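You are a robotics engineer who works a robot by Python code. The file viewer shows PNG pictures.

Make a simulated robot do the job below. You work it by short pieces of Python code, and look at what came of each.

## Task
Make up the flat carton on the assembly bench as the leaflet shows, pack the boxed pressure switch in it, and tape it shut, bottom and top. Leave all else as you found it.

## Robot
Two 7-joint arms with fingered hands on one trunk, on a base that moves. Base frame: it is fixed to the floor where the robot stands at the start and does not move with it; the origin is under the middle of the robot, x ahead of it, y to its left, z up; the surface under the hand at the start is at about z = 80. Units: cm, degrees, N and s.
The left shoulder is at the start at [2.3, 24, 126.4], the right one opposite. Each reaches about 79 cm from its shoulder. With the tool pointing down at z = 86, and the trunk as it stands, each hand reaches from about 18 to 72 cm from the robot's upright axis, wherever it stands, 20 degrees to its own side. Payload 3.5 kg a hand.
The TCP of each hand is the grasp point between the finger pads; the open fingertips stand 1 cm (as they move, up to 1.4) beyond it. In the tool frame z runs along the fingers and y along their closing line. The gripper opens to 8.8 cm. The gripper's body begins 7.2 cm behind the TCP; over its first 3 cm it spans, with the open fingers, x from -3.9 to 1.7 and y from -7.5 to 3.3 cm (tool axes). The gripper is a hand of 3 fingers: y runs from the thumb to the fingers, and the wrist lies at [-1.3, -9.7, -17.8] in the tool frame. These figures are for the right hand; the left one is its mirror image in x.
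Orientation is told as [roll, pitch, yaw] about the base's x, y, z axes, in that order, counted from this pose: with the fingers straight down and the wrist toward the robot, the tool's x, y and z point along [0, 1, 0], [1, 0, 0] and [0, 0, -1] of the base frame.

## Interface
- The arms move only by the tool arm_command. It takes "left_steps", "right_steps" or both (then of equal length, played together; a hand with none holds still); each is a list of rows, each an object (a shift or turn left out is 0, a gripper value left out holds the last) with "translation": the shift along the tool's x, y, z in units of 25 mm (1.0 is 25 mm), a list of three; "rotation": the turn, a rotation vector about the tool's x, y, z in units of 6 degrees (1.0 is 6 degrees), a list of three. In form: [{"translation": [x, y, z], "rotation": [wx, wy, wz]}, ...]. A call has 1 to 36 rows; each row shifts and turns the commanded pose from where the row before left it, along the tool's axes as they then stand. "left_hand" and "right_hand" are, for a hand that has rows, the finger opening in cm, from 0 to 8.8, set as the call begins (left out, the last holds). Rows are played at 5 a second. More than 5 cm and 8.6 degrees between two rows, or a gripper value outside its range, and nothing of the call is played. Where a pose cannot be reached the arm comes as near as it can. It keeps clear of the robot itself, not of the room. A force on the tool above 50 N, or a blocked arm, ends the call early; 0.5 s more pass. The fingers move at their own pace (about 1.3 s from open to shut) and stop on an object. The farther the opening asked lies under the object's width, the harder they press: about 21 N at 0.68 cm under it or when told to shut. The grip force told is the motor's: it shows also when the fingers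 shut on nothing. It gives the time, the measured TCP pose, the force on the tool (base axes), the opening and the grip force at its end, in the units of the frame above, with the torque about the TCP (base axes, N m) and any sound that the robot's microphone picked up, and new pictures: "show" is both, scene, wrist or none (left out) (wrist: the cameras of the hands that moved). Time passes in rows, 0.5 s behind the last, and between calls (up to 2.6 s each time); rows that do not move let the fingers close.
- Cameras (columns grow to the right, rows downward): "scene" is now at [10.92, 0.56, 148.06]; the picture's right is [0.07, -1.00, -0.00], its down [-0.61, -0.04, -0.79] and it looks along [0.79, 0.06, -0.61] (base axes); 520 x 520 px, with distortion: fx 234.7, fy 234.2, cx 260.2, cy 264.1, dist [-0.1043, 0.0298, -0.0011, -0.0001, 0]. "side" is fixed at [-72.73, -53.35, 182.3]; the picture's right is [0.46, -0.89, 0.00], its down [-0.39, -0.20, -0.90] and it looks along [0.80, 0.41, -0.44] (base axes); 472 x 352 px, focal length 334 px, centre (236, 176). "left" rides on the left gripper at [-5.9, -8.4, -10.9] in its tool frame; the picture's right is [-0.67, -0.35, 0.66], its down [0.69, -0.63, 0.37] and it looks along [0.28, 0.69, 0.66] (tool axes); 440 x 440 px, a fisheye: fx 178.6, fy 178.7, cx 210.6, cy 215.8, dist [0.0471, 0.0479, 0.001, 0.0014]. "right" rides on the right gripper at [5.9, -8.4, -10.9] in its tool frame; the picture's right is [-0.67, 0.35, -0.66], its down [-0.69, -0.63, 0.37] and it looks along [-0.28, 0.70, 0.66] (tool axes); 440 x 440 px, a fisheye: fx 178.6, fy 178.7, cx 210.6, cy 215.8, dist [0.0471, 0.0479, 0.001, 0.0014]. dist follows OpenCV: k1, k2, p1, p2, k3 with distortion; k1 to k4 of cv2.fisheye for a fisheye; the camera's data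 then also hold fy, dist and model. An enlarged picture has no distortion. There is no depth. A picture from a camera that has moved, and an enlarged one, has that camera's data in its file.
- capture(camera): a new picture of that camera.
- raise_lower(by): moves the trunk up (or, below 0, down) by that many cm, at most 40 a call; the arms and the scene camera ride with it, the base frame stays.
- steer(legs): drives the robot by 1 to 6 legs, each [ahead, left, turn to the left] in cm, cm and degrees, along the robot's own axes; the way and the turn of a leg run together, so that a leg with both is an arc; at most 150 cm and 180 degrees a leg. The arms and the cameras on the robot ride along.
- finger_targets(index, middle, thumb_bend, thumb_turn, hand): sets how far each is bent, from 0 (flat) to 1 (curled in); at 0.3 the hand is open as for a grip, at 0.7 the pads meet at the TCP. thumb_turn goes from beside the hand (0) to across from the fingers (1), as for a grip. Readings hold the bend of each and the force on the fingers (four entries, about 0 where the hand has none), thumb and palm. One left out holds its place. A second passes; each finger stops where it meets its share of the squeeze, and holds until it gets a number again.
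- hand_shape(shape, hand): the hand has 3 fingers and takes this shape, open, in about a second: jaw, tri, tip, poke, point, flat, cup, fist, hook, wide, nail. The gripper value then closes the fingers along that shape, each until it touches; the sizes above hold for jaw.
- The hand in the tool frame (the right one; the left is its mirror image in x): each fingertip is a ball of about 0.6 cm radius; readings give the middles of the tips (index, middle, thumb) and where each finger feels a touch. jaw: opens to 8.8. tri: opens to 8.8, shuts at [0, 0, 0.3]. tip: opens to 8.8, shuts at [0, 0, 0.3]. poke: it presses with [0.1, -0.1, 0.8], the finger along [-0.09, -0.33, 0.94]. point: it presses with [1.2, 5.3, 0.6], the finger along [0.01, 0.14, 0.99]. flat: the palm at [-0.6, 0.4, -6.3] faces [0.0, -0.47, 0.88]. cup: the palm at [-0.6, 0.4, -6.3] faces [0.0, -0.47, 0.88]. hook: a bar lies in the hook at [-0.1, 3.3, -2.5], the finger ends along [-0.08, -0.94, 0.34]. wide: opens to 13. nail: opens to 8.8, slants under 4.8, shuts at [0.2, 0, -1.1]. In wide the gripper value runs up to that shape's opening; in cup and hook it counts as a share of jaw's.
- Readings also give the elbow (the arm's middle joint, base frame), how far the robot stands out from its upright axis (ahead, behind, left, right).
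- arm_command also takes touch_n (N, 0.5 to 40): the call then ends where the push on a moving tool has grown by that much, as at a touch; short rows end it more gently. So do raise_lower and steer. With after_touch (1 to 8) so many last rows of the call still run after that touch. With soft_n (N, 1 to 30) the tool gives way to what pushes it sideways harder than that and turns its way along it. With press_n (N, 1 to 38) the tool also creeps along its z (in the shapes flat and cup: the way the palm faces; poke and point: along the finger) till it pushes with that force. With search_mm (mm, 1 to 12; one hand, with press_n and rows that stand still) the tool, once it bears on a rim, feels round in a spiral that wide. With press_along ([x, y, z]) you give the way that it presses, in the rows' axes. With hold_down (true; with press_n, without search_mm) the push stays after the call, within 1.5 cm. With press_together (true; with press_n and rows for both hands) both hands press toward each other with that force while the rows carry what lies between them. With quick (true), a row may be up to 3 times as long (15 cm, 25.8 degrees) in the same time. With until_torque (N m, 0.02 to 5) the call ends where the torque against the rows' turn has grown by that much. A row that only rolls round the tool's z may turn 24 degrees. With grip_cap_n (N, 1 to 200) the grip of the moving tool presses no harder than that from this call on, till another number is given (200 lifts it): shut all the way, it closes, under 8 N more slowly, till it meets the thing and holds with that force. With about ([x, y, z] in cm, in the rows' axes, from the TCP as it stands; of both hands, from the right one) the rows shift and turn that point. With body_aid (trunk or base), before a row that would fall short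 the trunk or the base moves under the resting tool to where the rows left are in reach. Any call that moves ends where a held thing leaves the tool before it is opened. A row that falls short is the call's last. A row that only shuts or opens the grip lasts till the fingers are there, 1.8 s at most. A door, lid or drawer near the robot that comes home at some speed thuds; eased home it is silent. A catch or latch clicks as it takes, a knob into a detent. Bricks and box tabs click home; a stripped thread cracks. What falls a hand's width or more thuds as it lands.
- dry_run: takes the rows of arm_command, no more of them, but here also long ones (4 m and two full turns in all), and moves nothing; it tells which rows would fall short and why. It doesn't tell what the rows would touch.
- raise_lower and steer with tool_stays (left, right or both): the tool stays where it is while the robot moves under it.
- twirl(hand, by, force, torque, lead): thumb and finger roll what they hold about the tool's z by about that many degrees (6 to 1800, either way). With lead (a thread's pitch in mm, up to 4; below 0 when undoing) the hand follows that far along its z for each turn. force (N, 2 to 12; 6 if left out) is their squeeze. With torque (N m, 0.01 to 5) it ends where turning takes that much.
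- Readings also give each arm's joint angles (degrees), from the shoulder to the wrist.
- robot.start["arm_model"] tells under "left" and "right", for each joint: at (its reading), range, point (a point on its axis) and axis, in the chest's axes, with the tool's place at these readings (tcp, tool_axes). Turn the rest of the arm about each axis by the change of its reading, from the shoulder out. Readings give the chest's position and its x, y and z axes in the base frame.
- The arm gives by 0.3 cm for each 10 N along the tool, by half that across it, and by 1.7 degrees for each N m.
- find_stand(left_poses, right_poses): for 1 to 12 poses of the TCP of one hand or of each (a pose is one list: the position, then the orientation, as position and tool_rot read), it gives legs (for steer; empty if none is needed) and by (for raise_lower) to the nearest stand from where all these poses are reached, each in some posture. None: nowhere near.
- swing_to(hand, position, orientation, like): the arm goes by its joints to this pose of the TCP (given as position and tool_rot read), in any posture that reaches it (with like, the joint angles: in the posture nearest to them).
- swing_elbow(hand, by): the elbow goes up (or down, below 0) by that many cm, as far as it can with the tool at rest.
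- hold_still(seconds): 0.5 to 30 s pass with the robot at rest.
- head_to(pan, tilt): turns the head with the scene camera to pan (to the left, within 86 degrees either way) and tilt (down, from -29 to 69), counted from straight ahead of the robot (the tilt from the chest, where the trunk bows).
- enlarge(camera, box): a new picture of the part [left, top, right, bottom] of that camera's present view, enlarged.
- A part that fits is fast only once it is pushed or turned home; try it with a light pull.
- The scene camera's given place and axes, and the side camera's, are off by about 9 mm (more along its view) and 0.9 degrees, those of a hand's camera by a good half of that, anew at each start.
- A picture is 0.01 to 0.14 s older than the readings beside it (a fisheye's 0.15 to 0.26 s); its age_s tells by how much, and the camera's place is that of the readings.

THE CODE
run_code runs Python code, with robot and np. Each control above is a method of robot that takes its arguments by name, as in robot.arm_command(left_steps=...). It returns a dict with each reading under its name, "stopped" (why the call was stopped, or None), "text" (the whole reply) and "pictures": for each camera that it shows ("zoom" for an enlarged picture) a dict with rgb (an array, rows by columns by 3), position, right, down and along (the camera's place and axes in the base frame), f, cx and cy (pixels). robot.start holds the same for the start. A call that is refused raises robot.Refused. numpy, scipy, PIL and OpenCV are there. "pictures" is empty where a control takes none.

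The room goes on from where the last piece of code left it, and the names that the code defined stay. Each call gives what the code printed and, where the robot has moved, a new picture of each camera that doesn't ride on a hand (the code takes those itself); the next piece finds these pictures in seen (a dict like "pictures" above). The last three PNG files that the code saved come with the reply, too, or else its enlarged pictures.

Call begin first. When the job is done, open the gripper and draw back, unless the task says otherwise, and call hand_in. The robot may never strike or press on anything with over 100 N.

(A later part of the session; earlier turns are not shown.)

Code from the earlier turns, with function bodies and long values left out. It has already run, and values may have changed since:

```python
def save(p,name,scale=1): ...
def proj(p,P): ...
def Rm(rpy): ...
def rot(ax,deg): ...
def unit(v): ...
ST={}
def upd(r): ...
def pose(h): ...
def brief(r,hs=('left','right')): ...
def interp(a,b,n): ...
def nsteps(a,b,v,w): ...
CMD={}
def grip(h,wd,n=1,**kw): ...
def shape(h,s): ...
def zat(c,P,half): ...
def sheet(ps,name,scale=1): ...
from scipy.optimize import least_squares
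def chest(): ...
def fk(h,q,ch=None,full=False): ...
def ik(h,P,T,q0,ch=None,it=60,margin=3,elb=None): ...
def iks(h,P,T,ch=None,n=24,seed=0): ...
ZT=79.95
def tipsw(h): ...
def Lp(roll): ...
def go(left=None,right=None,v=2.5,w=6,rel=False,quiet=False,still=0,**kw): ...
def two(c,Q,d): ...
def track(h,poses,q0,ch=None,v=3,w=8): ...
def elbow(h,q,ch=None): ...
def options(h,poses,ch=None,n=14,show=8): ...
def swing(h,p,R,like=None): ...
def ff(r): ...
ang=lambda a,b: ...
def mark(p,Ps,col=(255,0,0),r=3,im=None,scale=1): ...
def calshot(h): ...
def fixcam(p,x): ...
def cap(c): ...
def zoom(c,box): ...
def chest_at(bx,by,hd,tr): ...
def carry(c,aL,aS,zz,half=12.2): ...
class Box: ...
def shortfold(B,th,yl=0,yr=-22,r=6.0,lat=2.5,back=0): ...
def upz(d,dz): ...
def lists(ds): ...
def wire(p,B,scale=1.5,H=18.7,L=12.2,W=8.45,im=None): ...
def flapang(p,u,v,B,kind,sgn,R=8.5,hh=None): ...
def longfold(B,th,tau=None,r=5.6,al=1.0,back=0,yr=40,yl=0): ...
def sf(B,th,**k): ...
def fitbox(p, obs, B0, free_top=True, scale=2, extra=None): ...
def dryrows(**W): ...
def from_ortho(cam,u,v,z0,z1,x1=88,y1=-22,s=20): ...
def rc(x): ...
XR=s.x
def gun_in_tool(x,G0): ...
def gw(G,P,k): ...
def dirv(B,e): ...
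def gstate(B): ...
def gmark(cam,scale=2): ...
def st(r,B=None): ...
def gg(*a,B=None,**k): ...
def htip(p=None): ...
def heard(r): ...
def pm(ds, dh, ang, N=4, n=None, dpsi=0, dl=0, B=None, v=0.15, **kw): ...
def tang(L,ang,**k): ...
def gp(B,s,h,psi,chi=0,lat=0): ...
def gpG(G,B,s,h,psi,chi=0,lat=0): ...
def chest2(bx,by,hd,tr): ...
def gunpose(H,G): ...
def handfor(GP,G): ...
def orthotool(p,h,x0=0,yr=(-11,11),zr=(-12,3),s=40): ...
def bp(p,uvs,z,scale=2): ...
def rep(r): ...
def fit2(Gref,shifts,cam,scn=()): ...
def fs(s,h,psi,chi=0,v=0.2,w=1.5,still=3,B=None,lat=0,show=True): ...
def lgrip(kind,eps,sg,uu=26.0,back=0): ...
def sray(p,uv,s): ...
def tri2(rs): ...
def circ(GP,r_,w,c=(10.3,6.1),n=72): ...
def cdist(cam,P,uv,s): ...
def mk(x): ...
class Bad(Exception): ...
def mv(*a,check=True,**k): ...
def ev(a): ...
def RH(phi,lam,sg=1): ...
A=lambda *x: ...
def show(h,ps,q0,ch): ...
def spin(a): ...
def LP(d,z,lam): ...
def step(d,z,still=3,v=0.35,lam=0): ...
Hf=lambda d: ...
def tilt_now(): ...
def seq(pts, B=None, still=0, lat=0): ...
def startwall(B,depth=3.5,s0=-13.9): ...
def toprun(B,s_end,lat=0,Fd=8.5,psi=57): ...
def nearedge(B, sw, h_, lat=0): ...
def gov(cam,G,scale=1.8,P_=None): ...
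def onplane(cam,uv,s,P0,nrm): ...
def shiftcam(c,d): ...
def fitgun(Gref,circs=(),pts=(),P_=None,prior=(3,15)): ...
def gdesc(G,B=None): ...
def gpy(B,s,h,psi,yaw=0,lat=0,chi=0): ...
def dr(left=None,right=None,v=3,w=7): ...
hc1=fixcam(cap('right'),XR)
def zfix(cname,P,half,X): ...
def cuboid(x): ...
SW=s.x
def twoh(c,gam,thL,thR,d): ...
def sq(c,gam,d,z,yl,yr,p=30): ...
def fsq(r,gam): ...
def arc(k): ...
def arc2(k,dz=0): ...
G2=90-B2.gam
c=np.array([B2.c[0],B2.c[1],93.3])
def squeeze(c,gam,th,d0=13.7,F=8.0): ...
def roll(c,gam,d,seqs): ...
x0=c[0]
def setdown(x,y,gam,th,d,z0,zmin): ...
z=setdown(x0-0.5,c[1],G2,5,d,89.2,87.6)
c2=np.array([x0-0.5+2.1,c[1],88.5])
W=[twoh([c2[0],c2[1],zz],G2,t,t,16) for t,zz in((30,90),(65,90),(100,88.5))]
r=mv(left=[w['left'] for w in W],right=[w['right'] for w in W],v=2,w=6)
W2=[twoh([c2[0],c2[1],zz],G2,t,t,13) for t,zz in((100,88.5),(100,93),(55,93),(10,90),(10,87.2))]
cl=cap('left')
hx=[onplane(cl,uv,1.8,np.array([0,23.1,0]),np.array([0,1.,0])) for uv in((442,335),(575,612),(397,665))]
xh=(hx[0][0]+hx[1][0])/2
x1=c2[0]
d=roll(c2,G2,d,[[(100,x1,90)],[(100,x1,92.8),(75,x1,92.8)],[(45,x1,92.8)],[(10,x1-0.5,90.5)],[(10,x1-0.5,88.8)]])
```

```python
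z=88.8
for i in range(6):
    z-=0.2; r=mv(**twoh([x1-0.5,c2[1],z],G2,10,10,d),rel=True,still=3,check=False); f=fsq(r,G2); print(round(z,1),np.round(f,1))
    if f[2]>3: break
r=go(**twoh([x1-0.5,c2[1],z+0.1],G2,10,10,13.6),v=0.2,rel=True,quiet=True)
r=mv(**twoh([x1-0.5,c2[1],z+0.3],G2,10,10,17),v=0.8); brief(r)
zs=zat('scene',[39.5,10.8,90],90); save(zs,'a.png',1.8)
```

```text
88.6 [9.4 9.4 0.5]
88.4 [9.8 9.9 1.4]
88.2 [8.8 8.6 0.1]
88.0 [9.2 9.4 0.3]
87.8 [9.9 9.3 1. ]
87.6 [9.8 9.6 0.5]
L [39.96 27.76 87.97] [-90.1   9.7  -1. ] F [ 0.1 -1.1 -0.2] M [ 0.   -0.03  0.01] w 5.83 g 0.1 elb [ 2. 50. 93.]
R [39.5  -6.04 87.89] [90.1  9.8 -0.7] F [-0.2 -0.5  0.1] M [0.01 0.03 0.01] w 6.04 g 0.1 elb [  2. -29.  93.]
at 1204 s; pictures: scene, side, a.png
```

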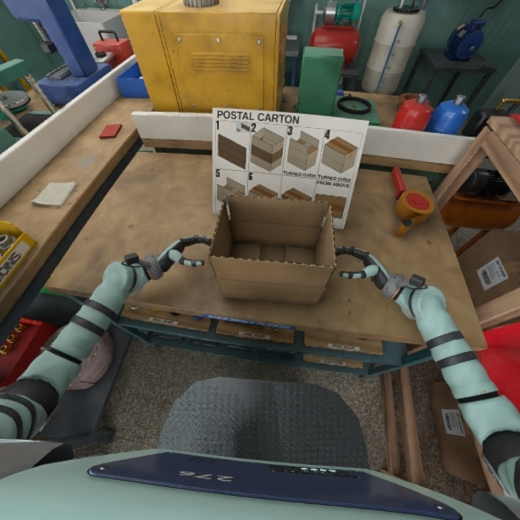

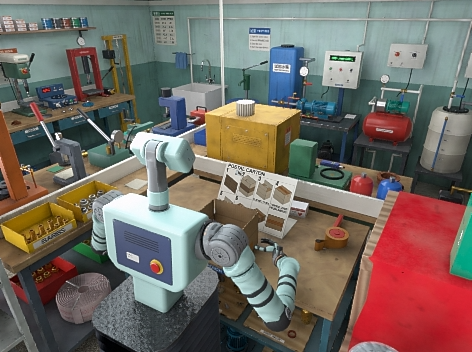

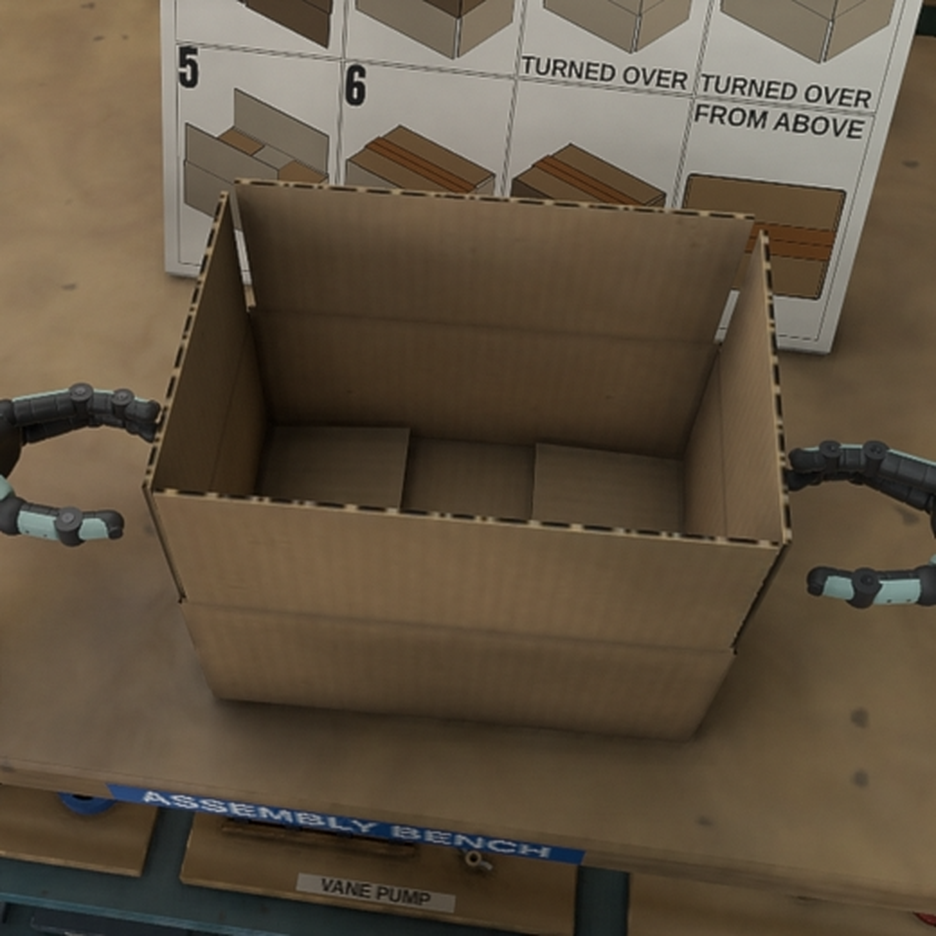

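```python
obs=[((12.35,-8.45,('z',ZT)),(216,697)),((-12.35,-8.45,('z',ZT)),(697,738)),((12.35,-8.45,0),(180,600)),((-12.35,-8.45,0),(737,652)),((12.1,8.2,0),(252,309)),((-12.1,8.2,0),(721,343))]
B3=fitbox(zs,obs,Box((40,10.8),90.8,90.2),scale=1.8)
pl,Rl=pose('left'); pr,Rr=pose('right')
r=mv(left=[(pl+[0,3,6],Rl),(np.array([34,46,104.]),Rm([0,-35,-50]))],right=[(pr+[0,-3,6],Rr),(np.array([44,-17,104.]),Rm([0,-20,35]))],left_hand=0,right_hand=0); brief(r); print(r['left_joint angles'],r['right_joint angles'])
def swg(tilt,pit,yaw,back=0,dy=0,dz=0):
    R=rot('z',yaw)@rot('x',tilt)@Rm([0,pit,0]); return np.array([SW[0],SW[1]-0.3+dy,82.9+dz])-back*R[:,2],R
for tr in(-24,-28,-31):
  ch=chest2(0,1,0,tr)
  for a in((35,-15,4),(35,-20,8)):
    ps=[swg(*a,back=8,dy=-6),swg(*a,back=6),swg(*a)]
    print(tr,a,'wrist',np.round(ps[2][0]+ps[2][1]@[-1.3,-9.7,-17.8],1)); options('right',ps,ch,n=8,show=3)
```

```text
fit [39.88 10.61 91.43 90.25  0.99  1.03] res [-2. -2. -4.  2.  1.  0.  5. -2.  0.  1. -1.  2.]
L [ 33.85  45.85 104.1 ] [ -0.3 -34.9 -49.7] F [ 0.6 -0.7  0.4] M [ 0.01 -0.01 -0.03] w 0.0 g 21.2 elb [ -3.  59. 102.]
R [ 44.07 -17.09 104.19] [  0.1 -19.8  34.8] F [ 0.6 -0.5  0. ] M [-0.02  0.    0.  ] w 0.0 g 21.2 elb [  8. -41. 110.]
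[-4.0, 53.4, 28.2, 113.9, 131.6, -74.9, -25.3] [26.6, 71.0, -11.0, 115.2, 92.0, -57.0, 17.3]
-24 (35, -15, 4) wrist [ 70.2 -21.   94.2]
0.02 margin 37 [ 83.  43. -24.  48.  88. -58.  34.] -> [ 86.  29. -30.  39.  77. -45.  34.] elb [ 40. -34.  94.] [ 42. -27.  93.]
0.01 margin 3 [123.  18. 144.  49. -45. -63. -31.] -> [116.   8. 143.  39. -43. -48. -30.] elb [ 43. -20. 107.] [ 43. -16. 102.]
0.01 margin 3 [ 112.   55. -109.   49.  -26.   25.  169.] -> [ 110.   36. -118.   39.   -9.   16.  167.] elb [ 40. -35. 106.] [ 43. -27. 103.]
-24 (35, -20, 8) wrist [ 69.6 -21.3  93.1]
0.01 margin 40 [ 79.  43. -22.  53.  87. -54.  30.] -> [ 83.  29. -28.  42.  76. -41.  30.] elb [ 40. -35.  93.] [ 42. -28.  92.]
0.38 margin 3 [  78.   27.   13.   53. -155.   72.  165.] -> [  82.   14.   15.   42. -161.   56.  169.] elb [ 41. -29.  90.] [ 41. -22.  89.]
0.01 margin 3 [124.  17. 144.  53. -36. -66. -39.] -> [116.   7. 143.  42. -34. -50. -39.] elb [ 43. -19. 107.] [ 43. -15. 102.]
-28 (35, -15, 4) wrist [ 70.2 -21.   94.2]
0.01 margin 53 [ 88.  50. -25.  59.  89. -64.  45.] -> [ 89.  37. -32.  55.  74. -53.  51.] elb [ 42. -36.  91.] [ 44. -30.  88.]
0.02 margin 8 [  94.   57.  -45.   59. -108.   53. -164.] -> [  94.   44.  -50.   55. -120.   44. -150.] elb [ 41. -38.  94.] [ 44. -32.  91.]
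0.0 margin 3 [137.  19. 144.  59. -47. -67. -31.] -> [131.   6. 144.  55. -41. -55. -32.] elb [ 44. -18. 107.] [ 44. -13. 102.]
-28 (35, -20, 8) wrist [ 69.6 -21.3  93.1]
0.0 margin 56 [ 84.  50. -23.  63.  87. -60.  42.] -> [ 86.  37. -30.  58.  72. -49.  47.] elb [ 41. -37.  89.] [ 43. -31.  87.]
0.01 margin 8 [  90.   58.  -42.   63. -108.   49. -164.] -> [  91.   44.  -47.   58. -121.   40. -150.] elb [ 40. -39.  93.] [ 43. -33.  90.]
0.01 margin 3 [  85.   52.  -26.   63. -122.   58. -169.] -> [  87.   38.  -31.   58. -133.   49. -158.] elb [ 41. -38.  90.] [ 43. -31.  87.]
Traceback (most recent call last):
  File "code240", line 9, in <module>
    ch=chest2(0,1,0,tr)
  File "code118", line 3, in chest2
    if tr<=0: return chest_at(bx,by,hd,tr)
                     ~~~~~~~~^^^^^^^^^^^^^
  File "code49", line 5, in chest_at
    x,z_,a=[float(interp1d(_tr[:,0],_tr[:,i],kind='quadratic')(tr)) for i in (1,2,3)]
                  ~~~~~~~~~~~~~~~~~~~~~~~~~~~~~~~~~~~~~~~~~~~~^^^^
ValueError: A value (-31.0) in x_new is below the interpolation range's minimum value (-30.0).
at 1209 s; pictures: scene, side
```

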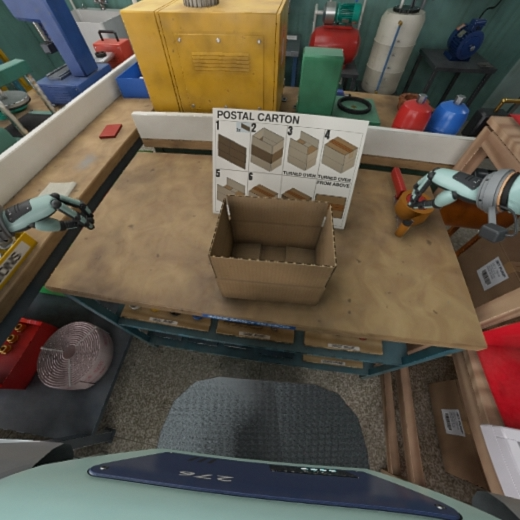

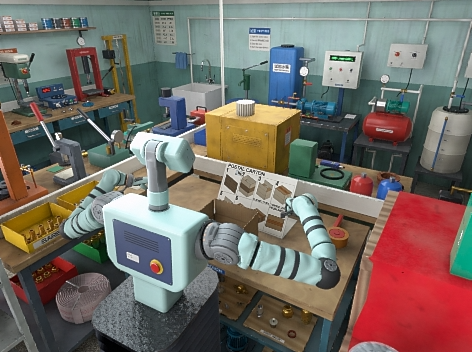

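```python
r=upd(robot.steer(legs=[[6.0,-9.0,0.2]])); CMD.clear(); print(r['robot x, y, heading'],r['stopped'])
Rsw=swg(35,-17,5)[1]
r=mv(right=(np.array([66,-25,103.]),Rm([10,-20,15]))); brief(r)
r=upd(robot.raise_lower(by=-15.5,tool_stays='both')); CMD.clear(); brief(r); print(r['trunk travel left (down, up)'],r['chest position'],r['right_joint angles'])
r=upd(robot.head_to(pan=-15,tilt=22))
```

```text
[-0.55, 1.46, 0.2] None
L [ 39.77  37.04 104.04] [ -0.2 -34.9 -49.4] F [ 0.4 -0.3  0.5] M [ 0.06 -0.01 -0.01] w 0.0 g 21.2 elb [  3.  51. 102.]
R [ 66.02 -24.85 102.93] [ 10.2 -20.1  15.1] F [ 0.2 -0.6  0.2] M [ 0.01 -0.01 -0.01] w 0.0 g 20.7 elb [ 26. -42. 109.]
STOPPED: the arm was blocked (right forearm on something outside, right, 1.05 m up); the commanded pose is now the measured one
L [ 39.72  37.01 104.16] [ -0.3 -34.9 -49.3] F [ 0.1 -0.3  0.2] M [-0.02 -0.01  0.03] w 0.0 g 21.3 elb [ 4. 53. 99.]
R [ 66.13 -25.02 103.26] [ 10.1 -20.1  15.1] F [-0.5  0.4  0. ] M [ 0.04 -0.01  0.  ] w 0.0 g 20.5 elb [ 28. -43. 104.]
  > the right forearm leant on something, up to 27 N
[-18.4, 27.0] [2.68, 1.44, 110.65] [60.8, 59.8, -20.3, 89.0, 86.5, -69.7, 35.6]
at 1217 s; pictures: scene, side
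```

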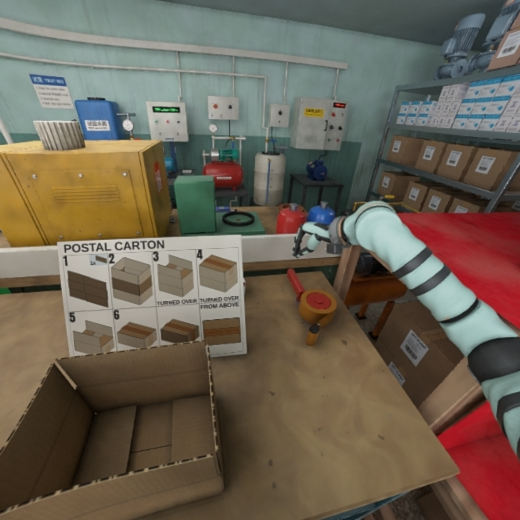

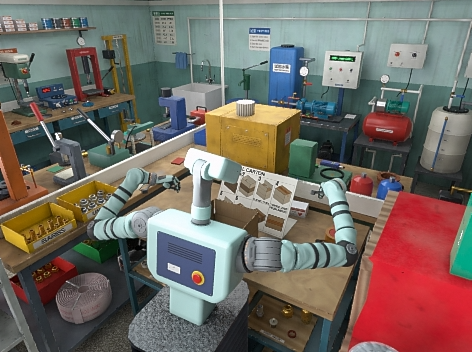

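```python
r=upd(robot.raise_lower(by=4,tool_stays='both')); CMD.clear(); brief(r); print(r['trunk travel left (down, up)'],r['right_joint angles'])
r=upd(robot.head_to(pan=-50,tilt=25)); sA=cap('scene'); save(sA,'a.png',1.8)
sd=zoom('side',[280,160,472,352]); save(sd,'b.png',1.8); print(sA['position'])
```

```text
L [ 39.77  36.94 104.1 ] [ -0.5 -34.7 -49.3] F [-0.2 -0.1 -0.2] M [ 0.01  0.   -0.03] w 0.0 g 20.6 elb [  3.  52. 100.]
R [ 66.16 -24.97 103.07] [ 10.1 -20.1  15. ] F [-1.  -0.7  0.4] M [ 0.    0.01 -0.01] w 0.0 g 21.3 elb [ 27. -43. 106.]
[-22.4, 23.0] [56.2, 55.6, -21.8, 85.3, 82.8, -64.7, 30.8]
[ 14.47  -8.11 136.53]
at 1219 s; pictures: scene, side, a.png, b.png
```

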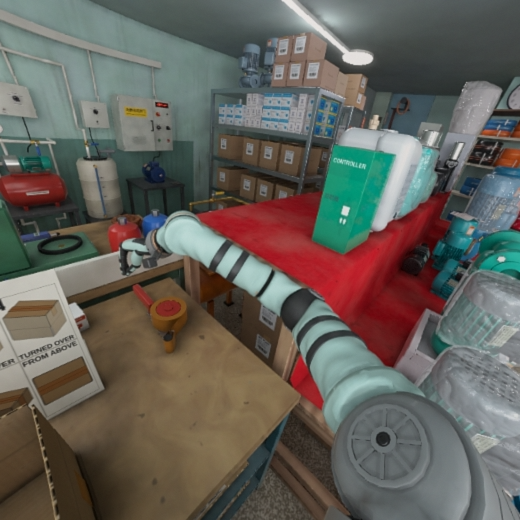

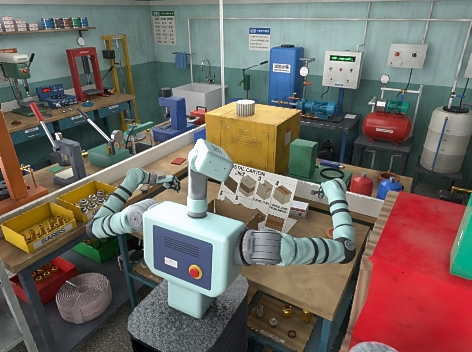

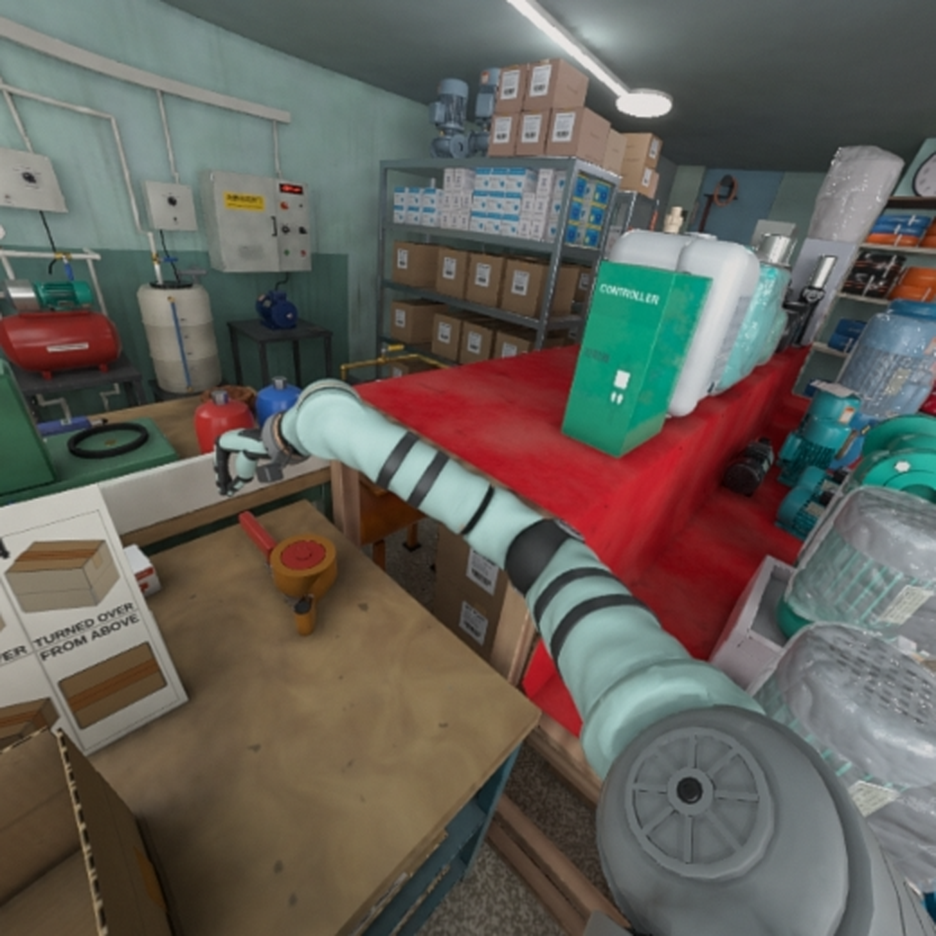

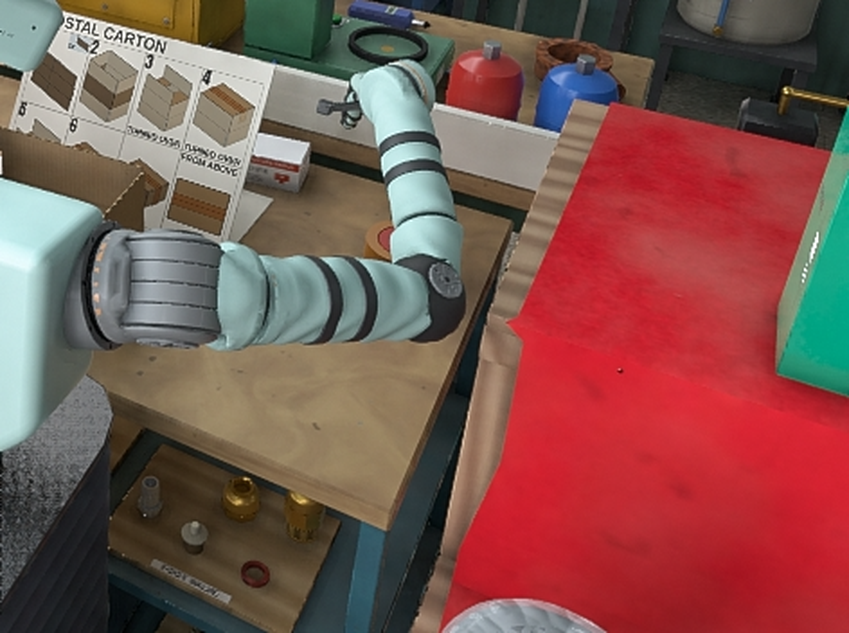

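```python
r=upd(robot.steer(legs=[[0,3.5,0]])); CMD.clear(); print(r['robot x, y, heading'],r['stopped'],np.round(r['right_elbow']))
r=mv(right=(np.array([71,-22,101.]),Rm([15,-20,12]))); print(np.round(r['right_elbow']),r['right_joint angles'])
for i in range(3):
    if ST['right_elbow'][1]<-37:
        r=upd(robot.swing_elbow(hand='right',by=-3)); print('elbow',np.round(r['right_elbow']),r['stopped'])
    r=upd(robot.raise_lower(by=-3.9,tool_stays='both')); CMD.clear(); print(r['stopped'],np.round(r['right_elbow']),np.round(r['left_elbow']),r['trunk travel left (down, up)'])
    if r['stopped'] or r['right_elbow'][1]<-40 or r['right_elbow'][2]<89: break
r=upd(robot.head_to(pan=-15,tilt=15)); brief(r); print(r['chest position'],r['right_joint angles'])
```

```text
[-0.86, 5.39, -0.2] None [ 27. -39. 106.]
[ 30. -36. 106.] [61.4, 48.3, -21.8, 67.0, 85.9, -60.2, 18.9]
None [ 31. -37. 103.] [ 4. 57. 98.] [-18.3, 27.2]
elbow [ 32. -35. 100.] None
None [ 34. -35.  98.] [ 6. 58. 97.] [-14.4, 31.1]
None [ 36. -36.  95.] [ 7. 59. 95.] [-10.5, 35.0]
L [ 39.64  40.52 104.09] [ -0.3 -34.9 -49.3] F [ 0.3  0.1 -0.5] M [ 0.03  0.03 -0.04] w 0.0 g 20.8 elb [ 7. 59. 95.]
R [ 70.92 -22.29 101.08] [ 15.2 -19.9  12. ] F [-0.1 -0.5 -0.6] M [-0.02  0.    0.  ] w 0.0 g 21.1 elb [ 36. -36.  95.]
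[6.25, 4.83, 101.61] [74.9, 53.0, -5.3, 80.7, 89.3, -89.0, 38.3]
at 1228 s; pictures: scene, side
```

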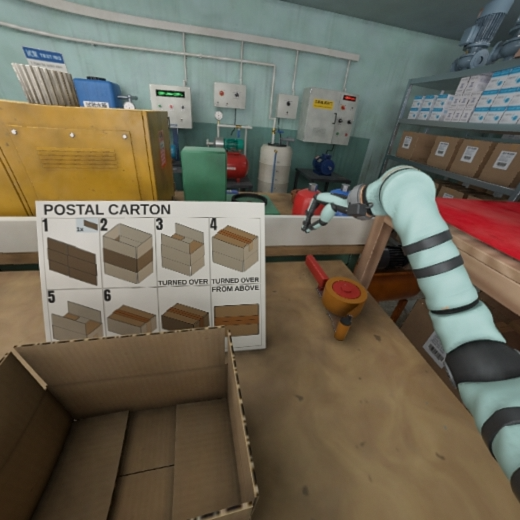

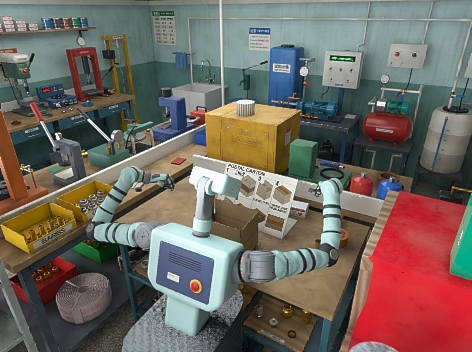

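```python
def dleaf(P):
    o=np.array([57.0,-12.3,80]); a=unit(np.array([3,43,0.])); b=np.array([15,-0.2,26.7]); b=b-a*(a@b); Lb=np.linalg.norm(b); b/=Lb
    d=np.array(P)-o; return np.linalg.norm(d-np.clip(d@a,0,43)*a-np.clip(d@b,0,Lb)*b)
def clear(h,poses,q0=None,ch=None,v=2):
    q=ST[h+'_joint angles'] if q0 is None else q0; sg=1 if h=='right' else -1; out=[]
    for a,b in zip(poses[:-1],poses[1:]):
        m=dict(cam=99,wr=99,fa=99,tip=99,ey=99,ez=999,err=0,low=999)
        for p,R in interp(a,b,nsteps(a,b,v,6)):
            q,e=ik(h,p,R,q,ch,it=20); el=elbow(h,q,ch); wr=p+R@[-1.3*sg,-9.7,-17.8]; cm=p+R@[5.9*sg,-8.4,-10.9]
            m['cam']=min(m['cam'],dleaf(cm)-2.2); m['wr']=min(m['wr'],dleaf(wr)-5); m['fa']=min(m['fa'],min(dleaf(el+(wr-el)*k)-4.8 for k in np.linspace(0,1,8)))
            m['tip']=min(m['tip'],min(dleaf(p+R@x)-1.2 for x in([0,-6.5,0],[0,6.5,0],[0,-6,-6],[0,5,-6]))); m['ey']=min(m['ey'],el[1]); m['ez']=min(m['ez'],el[2]); m['err']=max(m['err'],e); m['low']=min(m['low'],cm[2]-2.2,wr[2]-5)
        print(np.round(b[0],1),{k:round(float(x),1) for k,x in m.items()},np.round(q))
    return q
A_=(35,-17,5)
path=[(np.array([78,-24,96.]),swg(*A_)[1]),swg(*A_,back=8,dy=-1.5),swg(*A_)]
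clear('right',[pose('right')]+path); print(dr(right=path))
```

```text
[ 78. -24.  96.] {'cam': 10.0, 'wr': 17.2, 'fa': 17.4, 'tip': 9.4, 'ey': -35.5, 'ez': 94.5, 'err': 0.0, 'low': 101.9} [ 79.  45.  -3.  55.  85. -76.  35.]
[ 81.5 -16.6  89.2] {'cam': 2.6, 'wr': 8.9, 'fa': 9.1, 'tip': 9.9, 'ey': -31.7, 'ez': 93.0, 'err': 0.0, 'low': 95.0} [ 81.  35.  -7.  46.  75. -62.  29.]
[ 83.5 -10.5  82.9] {'cam': 2.2, 'wr': 4.2, 'fa': 3.5, 'tip': 10.1, 'ey': -26.5, 'ez': 92.5, 'err': 0.0, 'low': 88.8} [ 84.  25.  -9.  32.  71. -48.  19.]
every row is in reach
at 1228 s; pictures: scene, side
```

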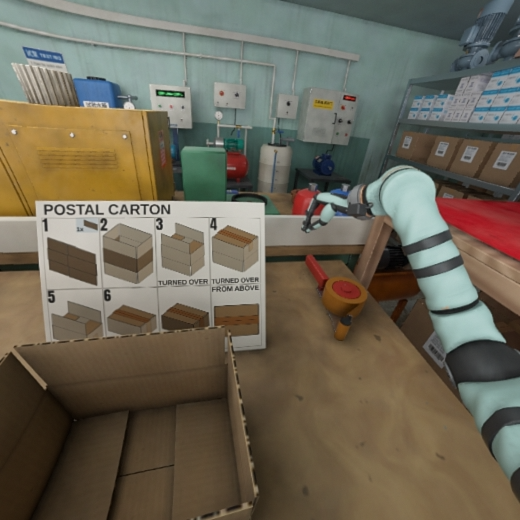

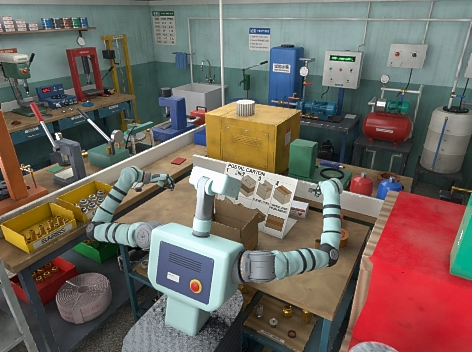

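```python
A_=(40,-16,4)
path=[(np.array([78,-25,94.]),swg(*A_)[1]),swg(*A_,back=7.5,dy=-2.5,dz=0.3),swg(*A_,dy=-0.6,dz=0.2)]
clear('right',[pose('right')]+path)
shape('right','wide')
r=mv(right=path[:2],v=1.5,w=4,right_hand=11.0); brief(r,['right']); print(r['right_joint angles'])
hc=fixcam(cap('right'),XR); z1=zfix('right',[83.4,-10.2,83],85,XR)
cb=cuboid(SW); pts=[cb(a,b,h) for a in(-1,1) for b in(-1,1) for h in(0,1)]
tp=[path[2][0]+path[2][1]@np.array(t) for t in r['right_fingertips']]
sheet([mark(hc,tp,im=mark(hc,pts,scale=1.8),scale=1.8,col=(0,0,255)),mark(z1,pts,scale=1.8)],'a.png')
```

```text
[ 78. -25.  94.] {'cam': 11.1, 'wr': 18.1, 'fa': 18.3, 'tip': 9.5, 'ey': -35.7, 'ez': 93.6, 'err': 0.0, 'low': 99.2} [ 77.  44.  -0.  52.  88. -74.  33.]
[ 81.7 -17.8  88.7] {'cam': 4.6, 'wr': 11.0, 'fa': 11.2, 'tip': 11.2, 'ey': -31.7, 'ez': 93.2, 'err': 0.0, 'low': 93.9} [ 81.  35.  -4.  42.  80. -62.  26.]
[ 83.5 -11.1  83.1] {'cam': 3.6, 'wr': 5.6, 'fa': 4.8, 'tip': 11.1, 'ey': -26.5, 'ez': 92.8, 'err': 0.0, 'low': 88.3} [ 85.  26.  -6.  29.  76. -49.  16.]
R [ 81.78 -17.93  88.62] [ 41.2 -12.2  -6.9] F [-0.6  0.4  0.5] M [ 0.   -0.02 -0.01] w 10.96 g 0.0 elb [ 40. -28.  93.]
[80.5, 34.9, -4.6, 42.9, 79.7, -61.6, 26.7]
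at 1233 s; pictures: scene, side, a.png
```

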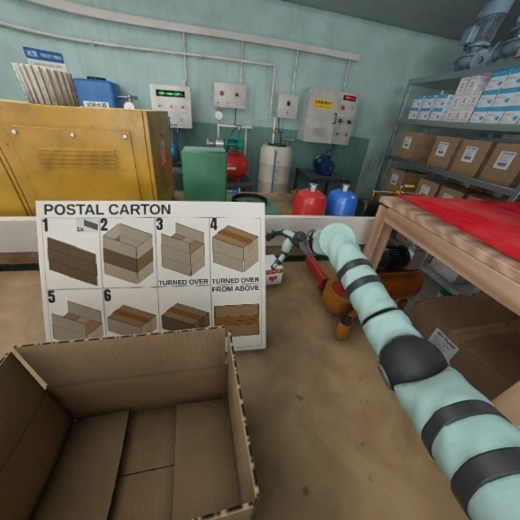

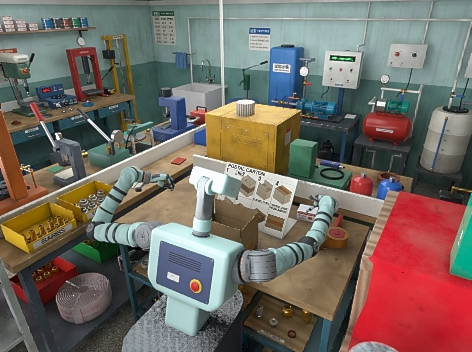

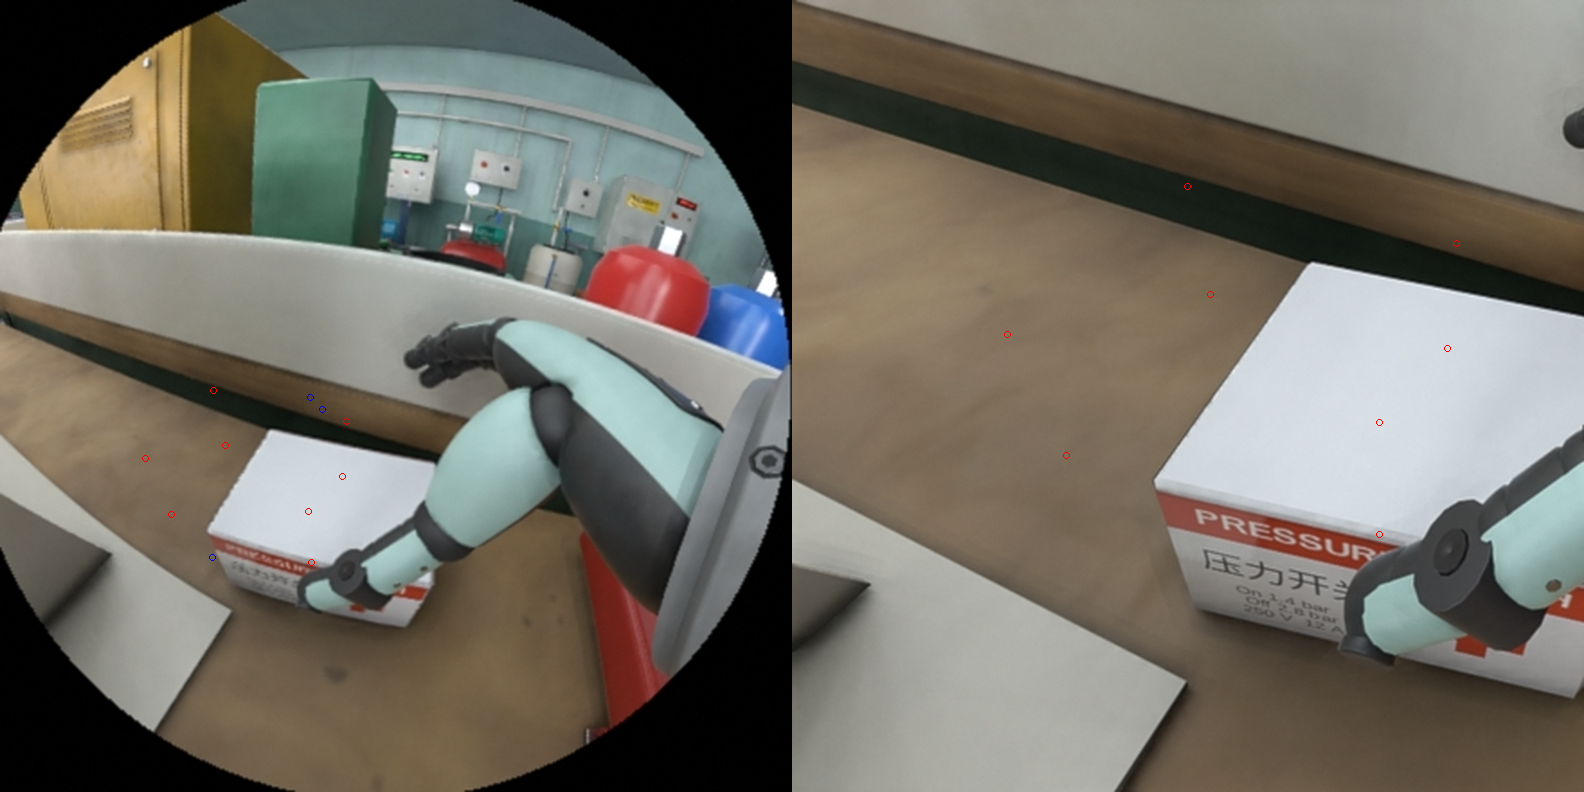

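```python
print('base corner now',bp(hc,[(231,610)],ZT+0.3,1.8),bp(z1,[(395,682)],ZT+0.3,1.8))
def fitsw(views,x0):
    s=least_squares(lambda x: np.concatenate([(proj(cam,cuboid(x)(*k))[0]+.5)*sc_-.5-uv for cam,sc_,ob in views for k,uv in ob]),x0); print(np.round(s.x,2),np.round(s.fun,1)); return s.x
vA=(hc,1.8,[((-1,1,1),(208,530)),((1,1,1),(270,430)),((-1,1,0),(233,592)),((-1,-1,0),(407,627))])
vB=(z1,1.8,[((-1,1,1),(1155-792,482)),((1,1,1),(1311-792,263)),((-1,1,0),(1196-792,607)),((-1,-1,0),(1575-792,697))])
SW2=fitsw([vA,vB],SW)
print('first view, plain camera:'); fitsw([(hc1,1.8,[((-1,1,1),(143,254)),((1,1,1),(188,229)),((1,-1,1),(251,282)),((-1,-1,1),(220,312)),((-1,1,0),(135,290)),((-1,-1,0),(202,339))])],SW)
print(hc['position'],pose('right')[0]+pose('right')[1]@[5.9,-8.4,-10.9],hc1['position'])
zs=zat('scene',[82,-14,84],30); sd=zat('side',[82,-14,84],30); sheet([mark(zs,pts,scale=1.5),mark(sd,pts,scale=1.5)],'a.png')
```

```text
base corner now [[ 75.69 -12.42  80.25]] [[ 75.66 -12.52  80.25]]
[ 81.06 -16.35   4.03   7.2    9.8    5.72] [-0.4  0.8  0.7  0.1  0.4 -7.6 -0.7  0.1 -1.3  1.3 -1.8 -1.1  3.5  1.   0.2  0.7]
first view, plain camera:
[ 83.48 -10.27   5.09   7.57   9.62   5.07] [ 2.4  0.3 -0.3  0.6 -0.7 -1.6 -0.2  0.8 -1.6 -1.8  0.1  1.6]
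[ 71.7  -19.04  98.3 ] [ 70.76 -19.36  98.66] [ 55.43 -20.38 108.99]
at 1233 s; pictures: a.png
```

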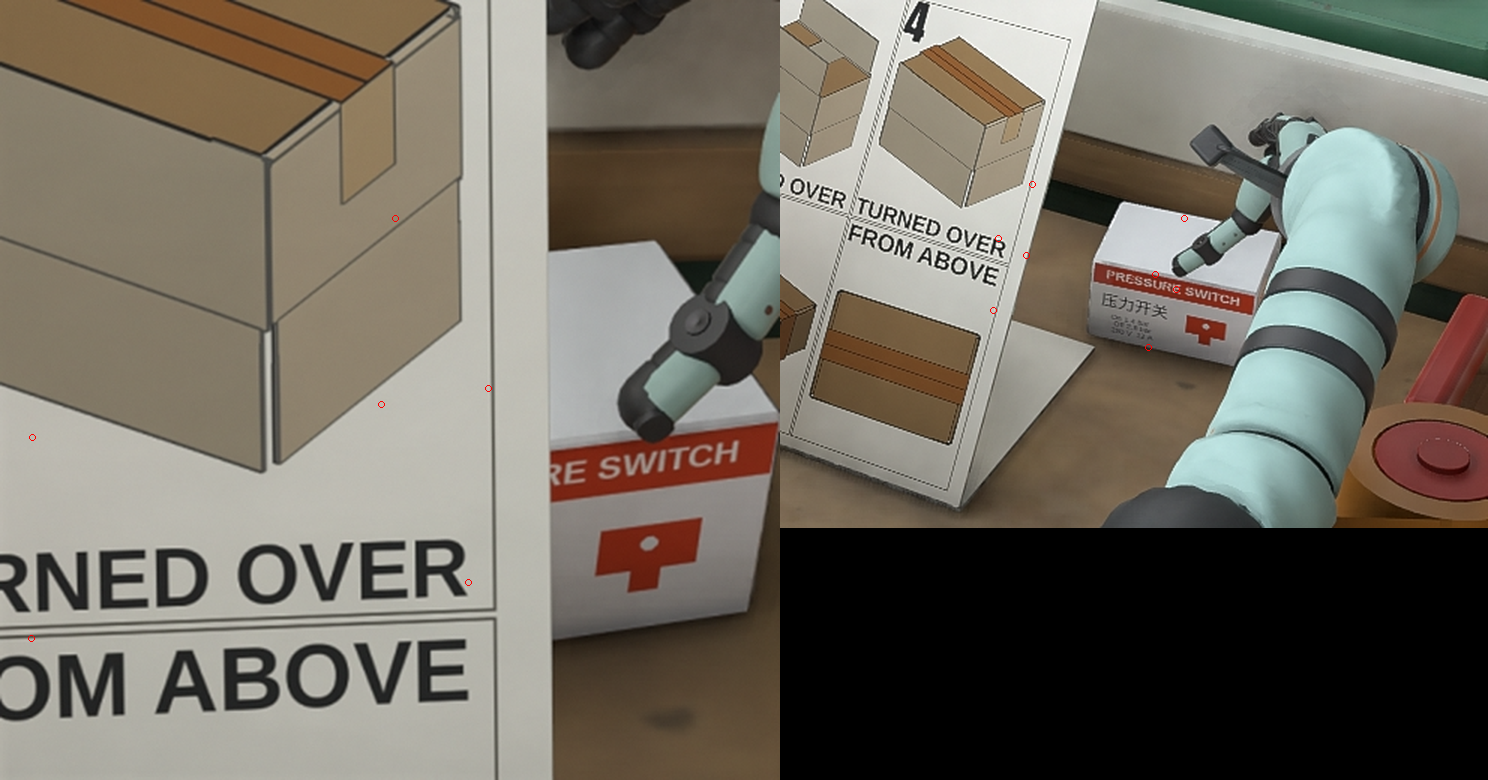

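```python
r=upd(robot.hold_still(seconds=1.0))
hc=fixcam(cap('right'),XR); z1=zfix('right',[81,-16.3,83],95,XR); zs=zat('scene',[82,-14,84],30)
vC=(zs,1.5,[((1,-1,1),(655,241)),((-1,-1,1),(777,420)),((-1,-1,0),(749,610))])
SW=fitsw([(vA[0],1.8,vA[2]),vB],SW2); print('scene only check',[np.round((proj(zs,cuboid(SW)(*k))[0]+.5)*1.5) for k,_ in vC[2]])
cb=cuboid(SW); pts=[cb(a,b,h) for a in(-1,1) for b in(-1,1) for h in(0,1)]
sheet([mark(z1,pts,scale=1.8),mark(zs,pts,scale=1.5)],'a.png')
A_=(28,-14,5)
path=[swg(*A_,back=7.5,dy=0,dz=0.3),swg(*A_,dy=0,dz=0.1)]
clear('right',[pose('right')]+path); print(dr(right=path))
```

```text
[ 81.06 -16.35   4.03   7.2    9.8    5.72] [-0.4  0.8  0.7  0.1  0.4 -7.6 -0.7  0.1 -1.3  1.3 -1.8 -1.1  3.5  1.   0.2  0.7]
scene only check [array([667., 239.]), array([791., 410.]), array([755., 619.])]
[ 79.5 -20.2  89.6] {'cam': 4.6, 'wr': 11.2, 'fa': 11.4, 'tip': 10.9, 'ey': -29.7, 'ez': 93.2, 'err': 0.0, 'low': 95.0} [ 79.  39.  -8.  52.  77. -70.  31.]
[ 81.1 -16.6  83. ] {'cam': 3.6, 'wr': 8.2, 'fa': 8.4, 'tip': 10.9, 'ey': -29.1, 'ez': 91.5, 'err': 0.0, 'low': 90.6} [ 78.  33. -10.  44.  72. -59.  24.]
every row is in reach
at 1234 s; pictures: scene, side, a.png
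```

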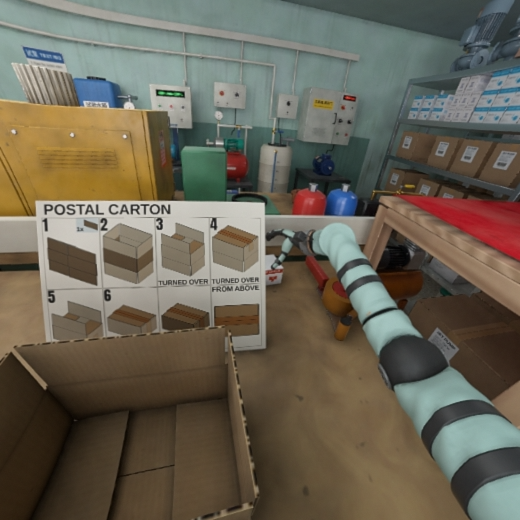

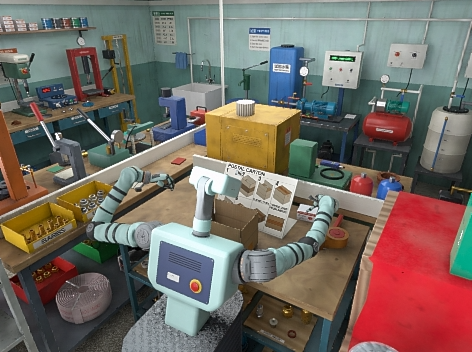

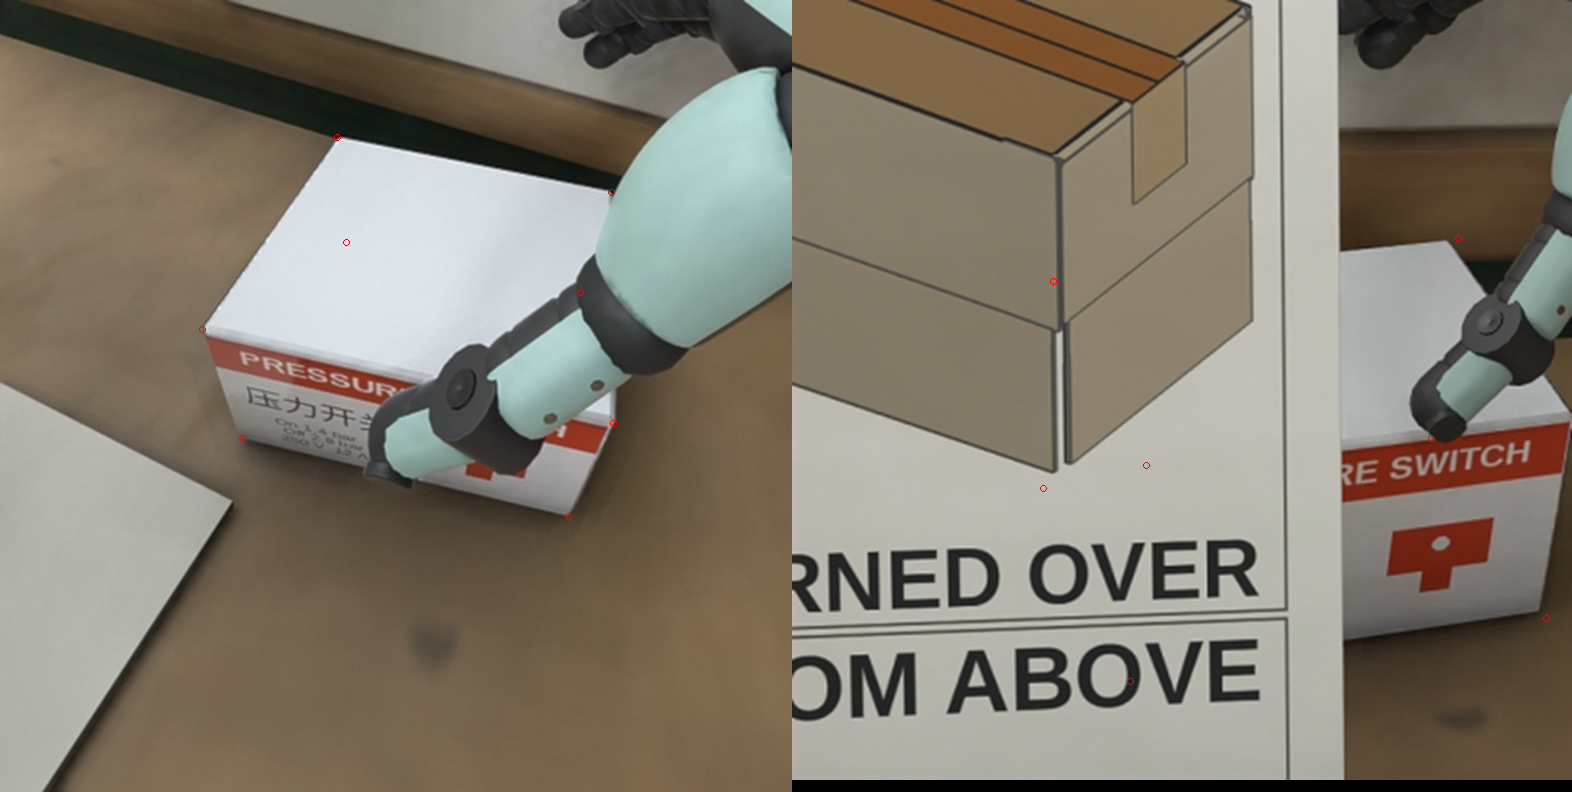

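```python
r=mv(right=path[0],v=1.2,w=3)
r=mv(right=path[1],v=0.8,touch_n=4); brief(r,['right'])
hc=fixcam(cap('right'),XR); mark(hc,pts,scale=1.8).save('a.png')
if not r['bad']:
    r=upd(robot.arm_command(right_steps=[{}]*3,right_hand=8.6)); rep(r)
    r=upd(robot.arm_command(right_steps=[{}]*5,right_hand=0)); rep(r); print(heard(r))
    hc=fixcam(cap('right'),XR); mark(hc,pts,scale=1.8).save('b.png')
```

```text
R [ 81.06 -16.63  83.03] [ 28.6 -12.4  -1.5] F [ 0.  -0.1  0.4] M [0.01 0.02 0.  ] w 10.96 g 0.0 elb [ 39. -27.  91.]
w 8.75 [5.4, 0.0, 0.0, 0.0, 2.7, 0.1] tips [[0.55, 5.11, 0.2], [-0.86, 4.77, 0.28], [0.05, -5.12, 0.12]] touch [[0.48, 3.99, -1.48], None, [0.25, -3.34, -3.61]] F [1.9, -1.5, 2.6] [81.09, -16.53, 83.2]
w 8.02 [19.7, 9.0, 0.0, 0.0, 26.3, 0.0] tips [[0.63, 5.02, 0.24], [-0.89, 4.2, 0.32], [-0.01, -4.38, 0.29]] touch [[0.67, 4.23, -1.23], [-0.87, 3.85, 0.16], [0.23, -3.09, -2.92]] F [1.3, -0.4, 3.0] [81.16, -16.57, 83.3]
at 1243 s; pictures: scene, side, a.png, b.png
```

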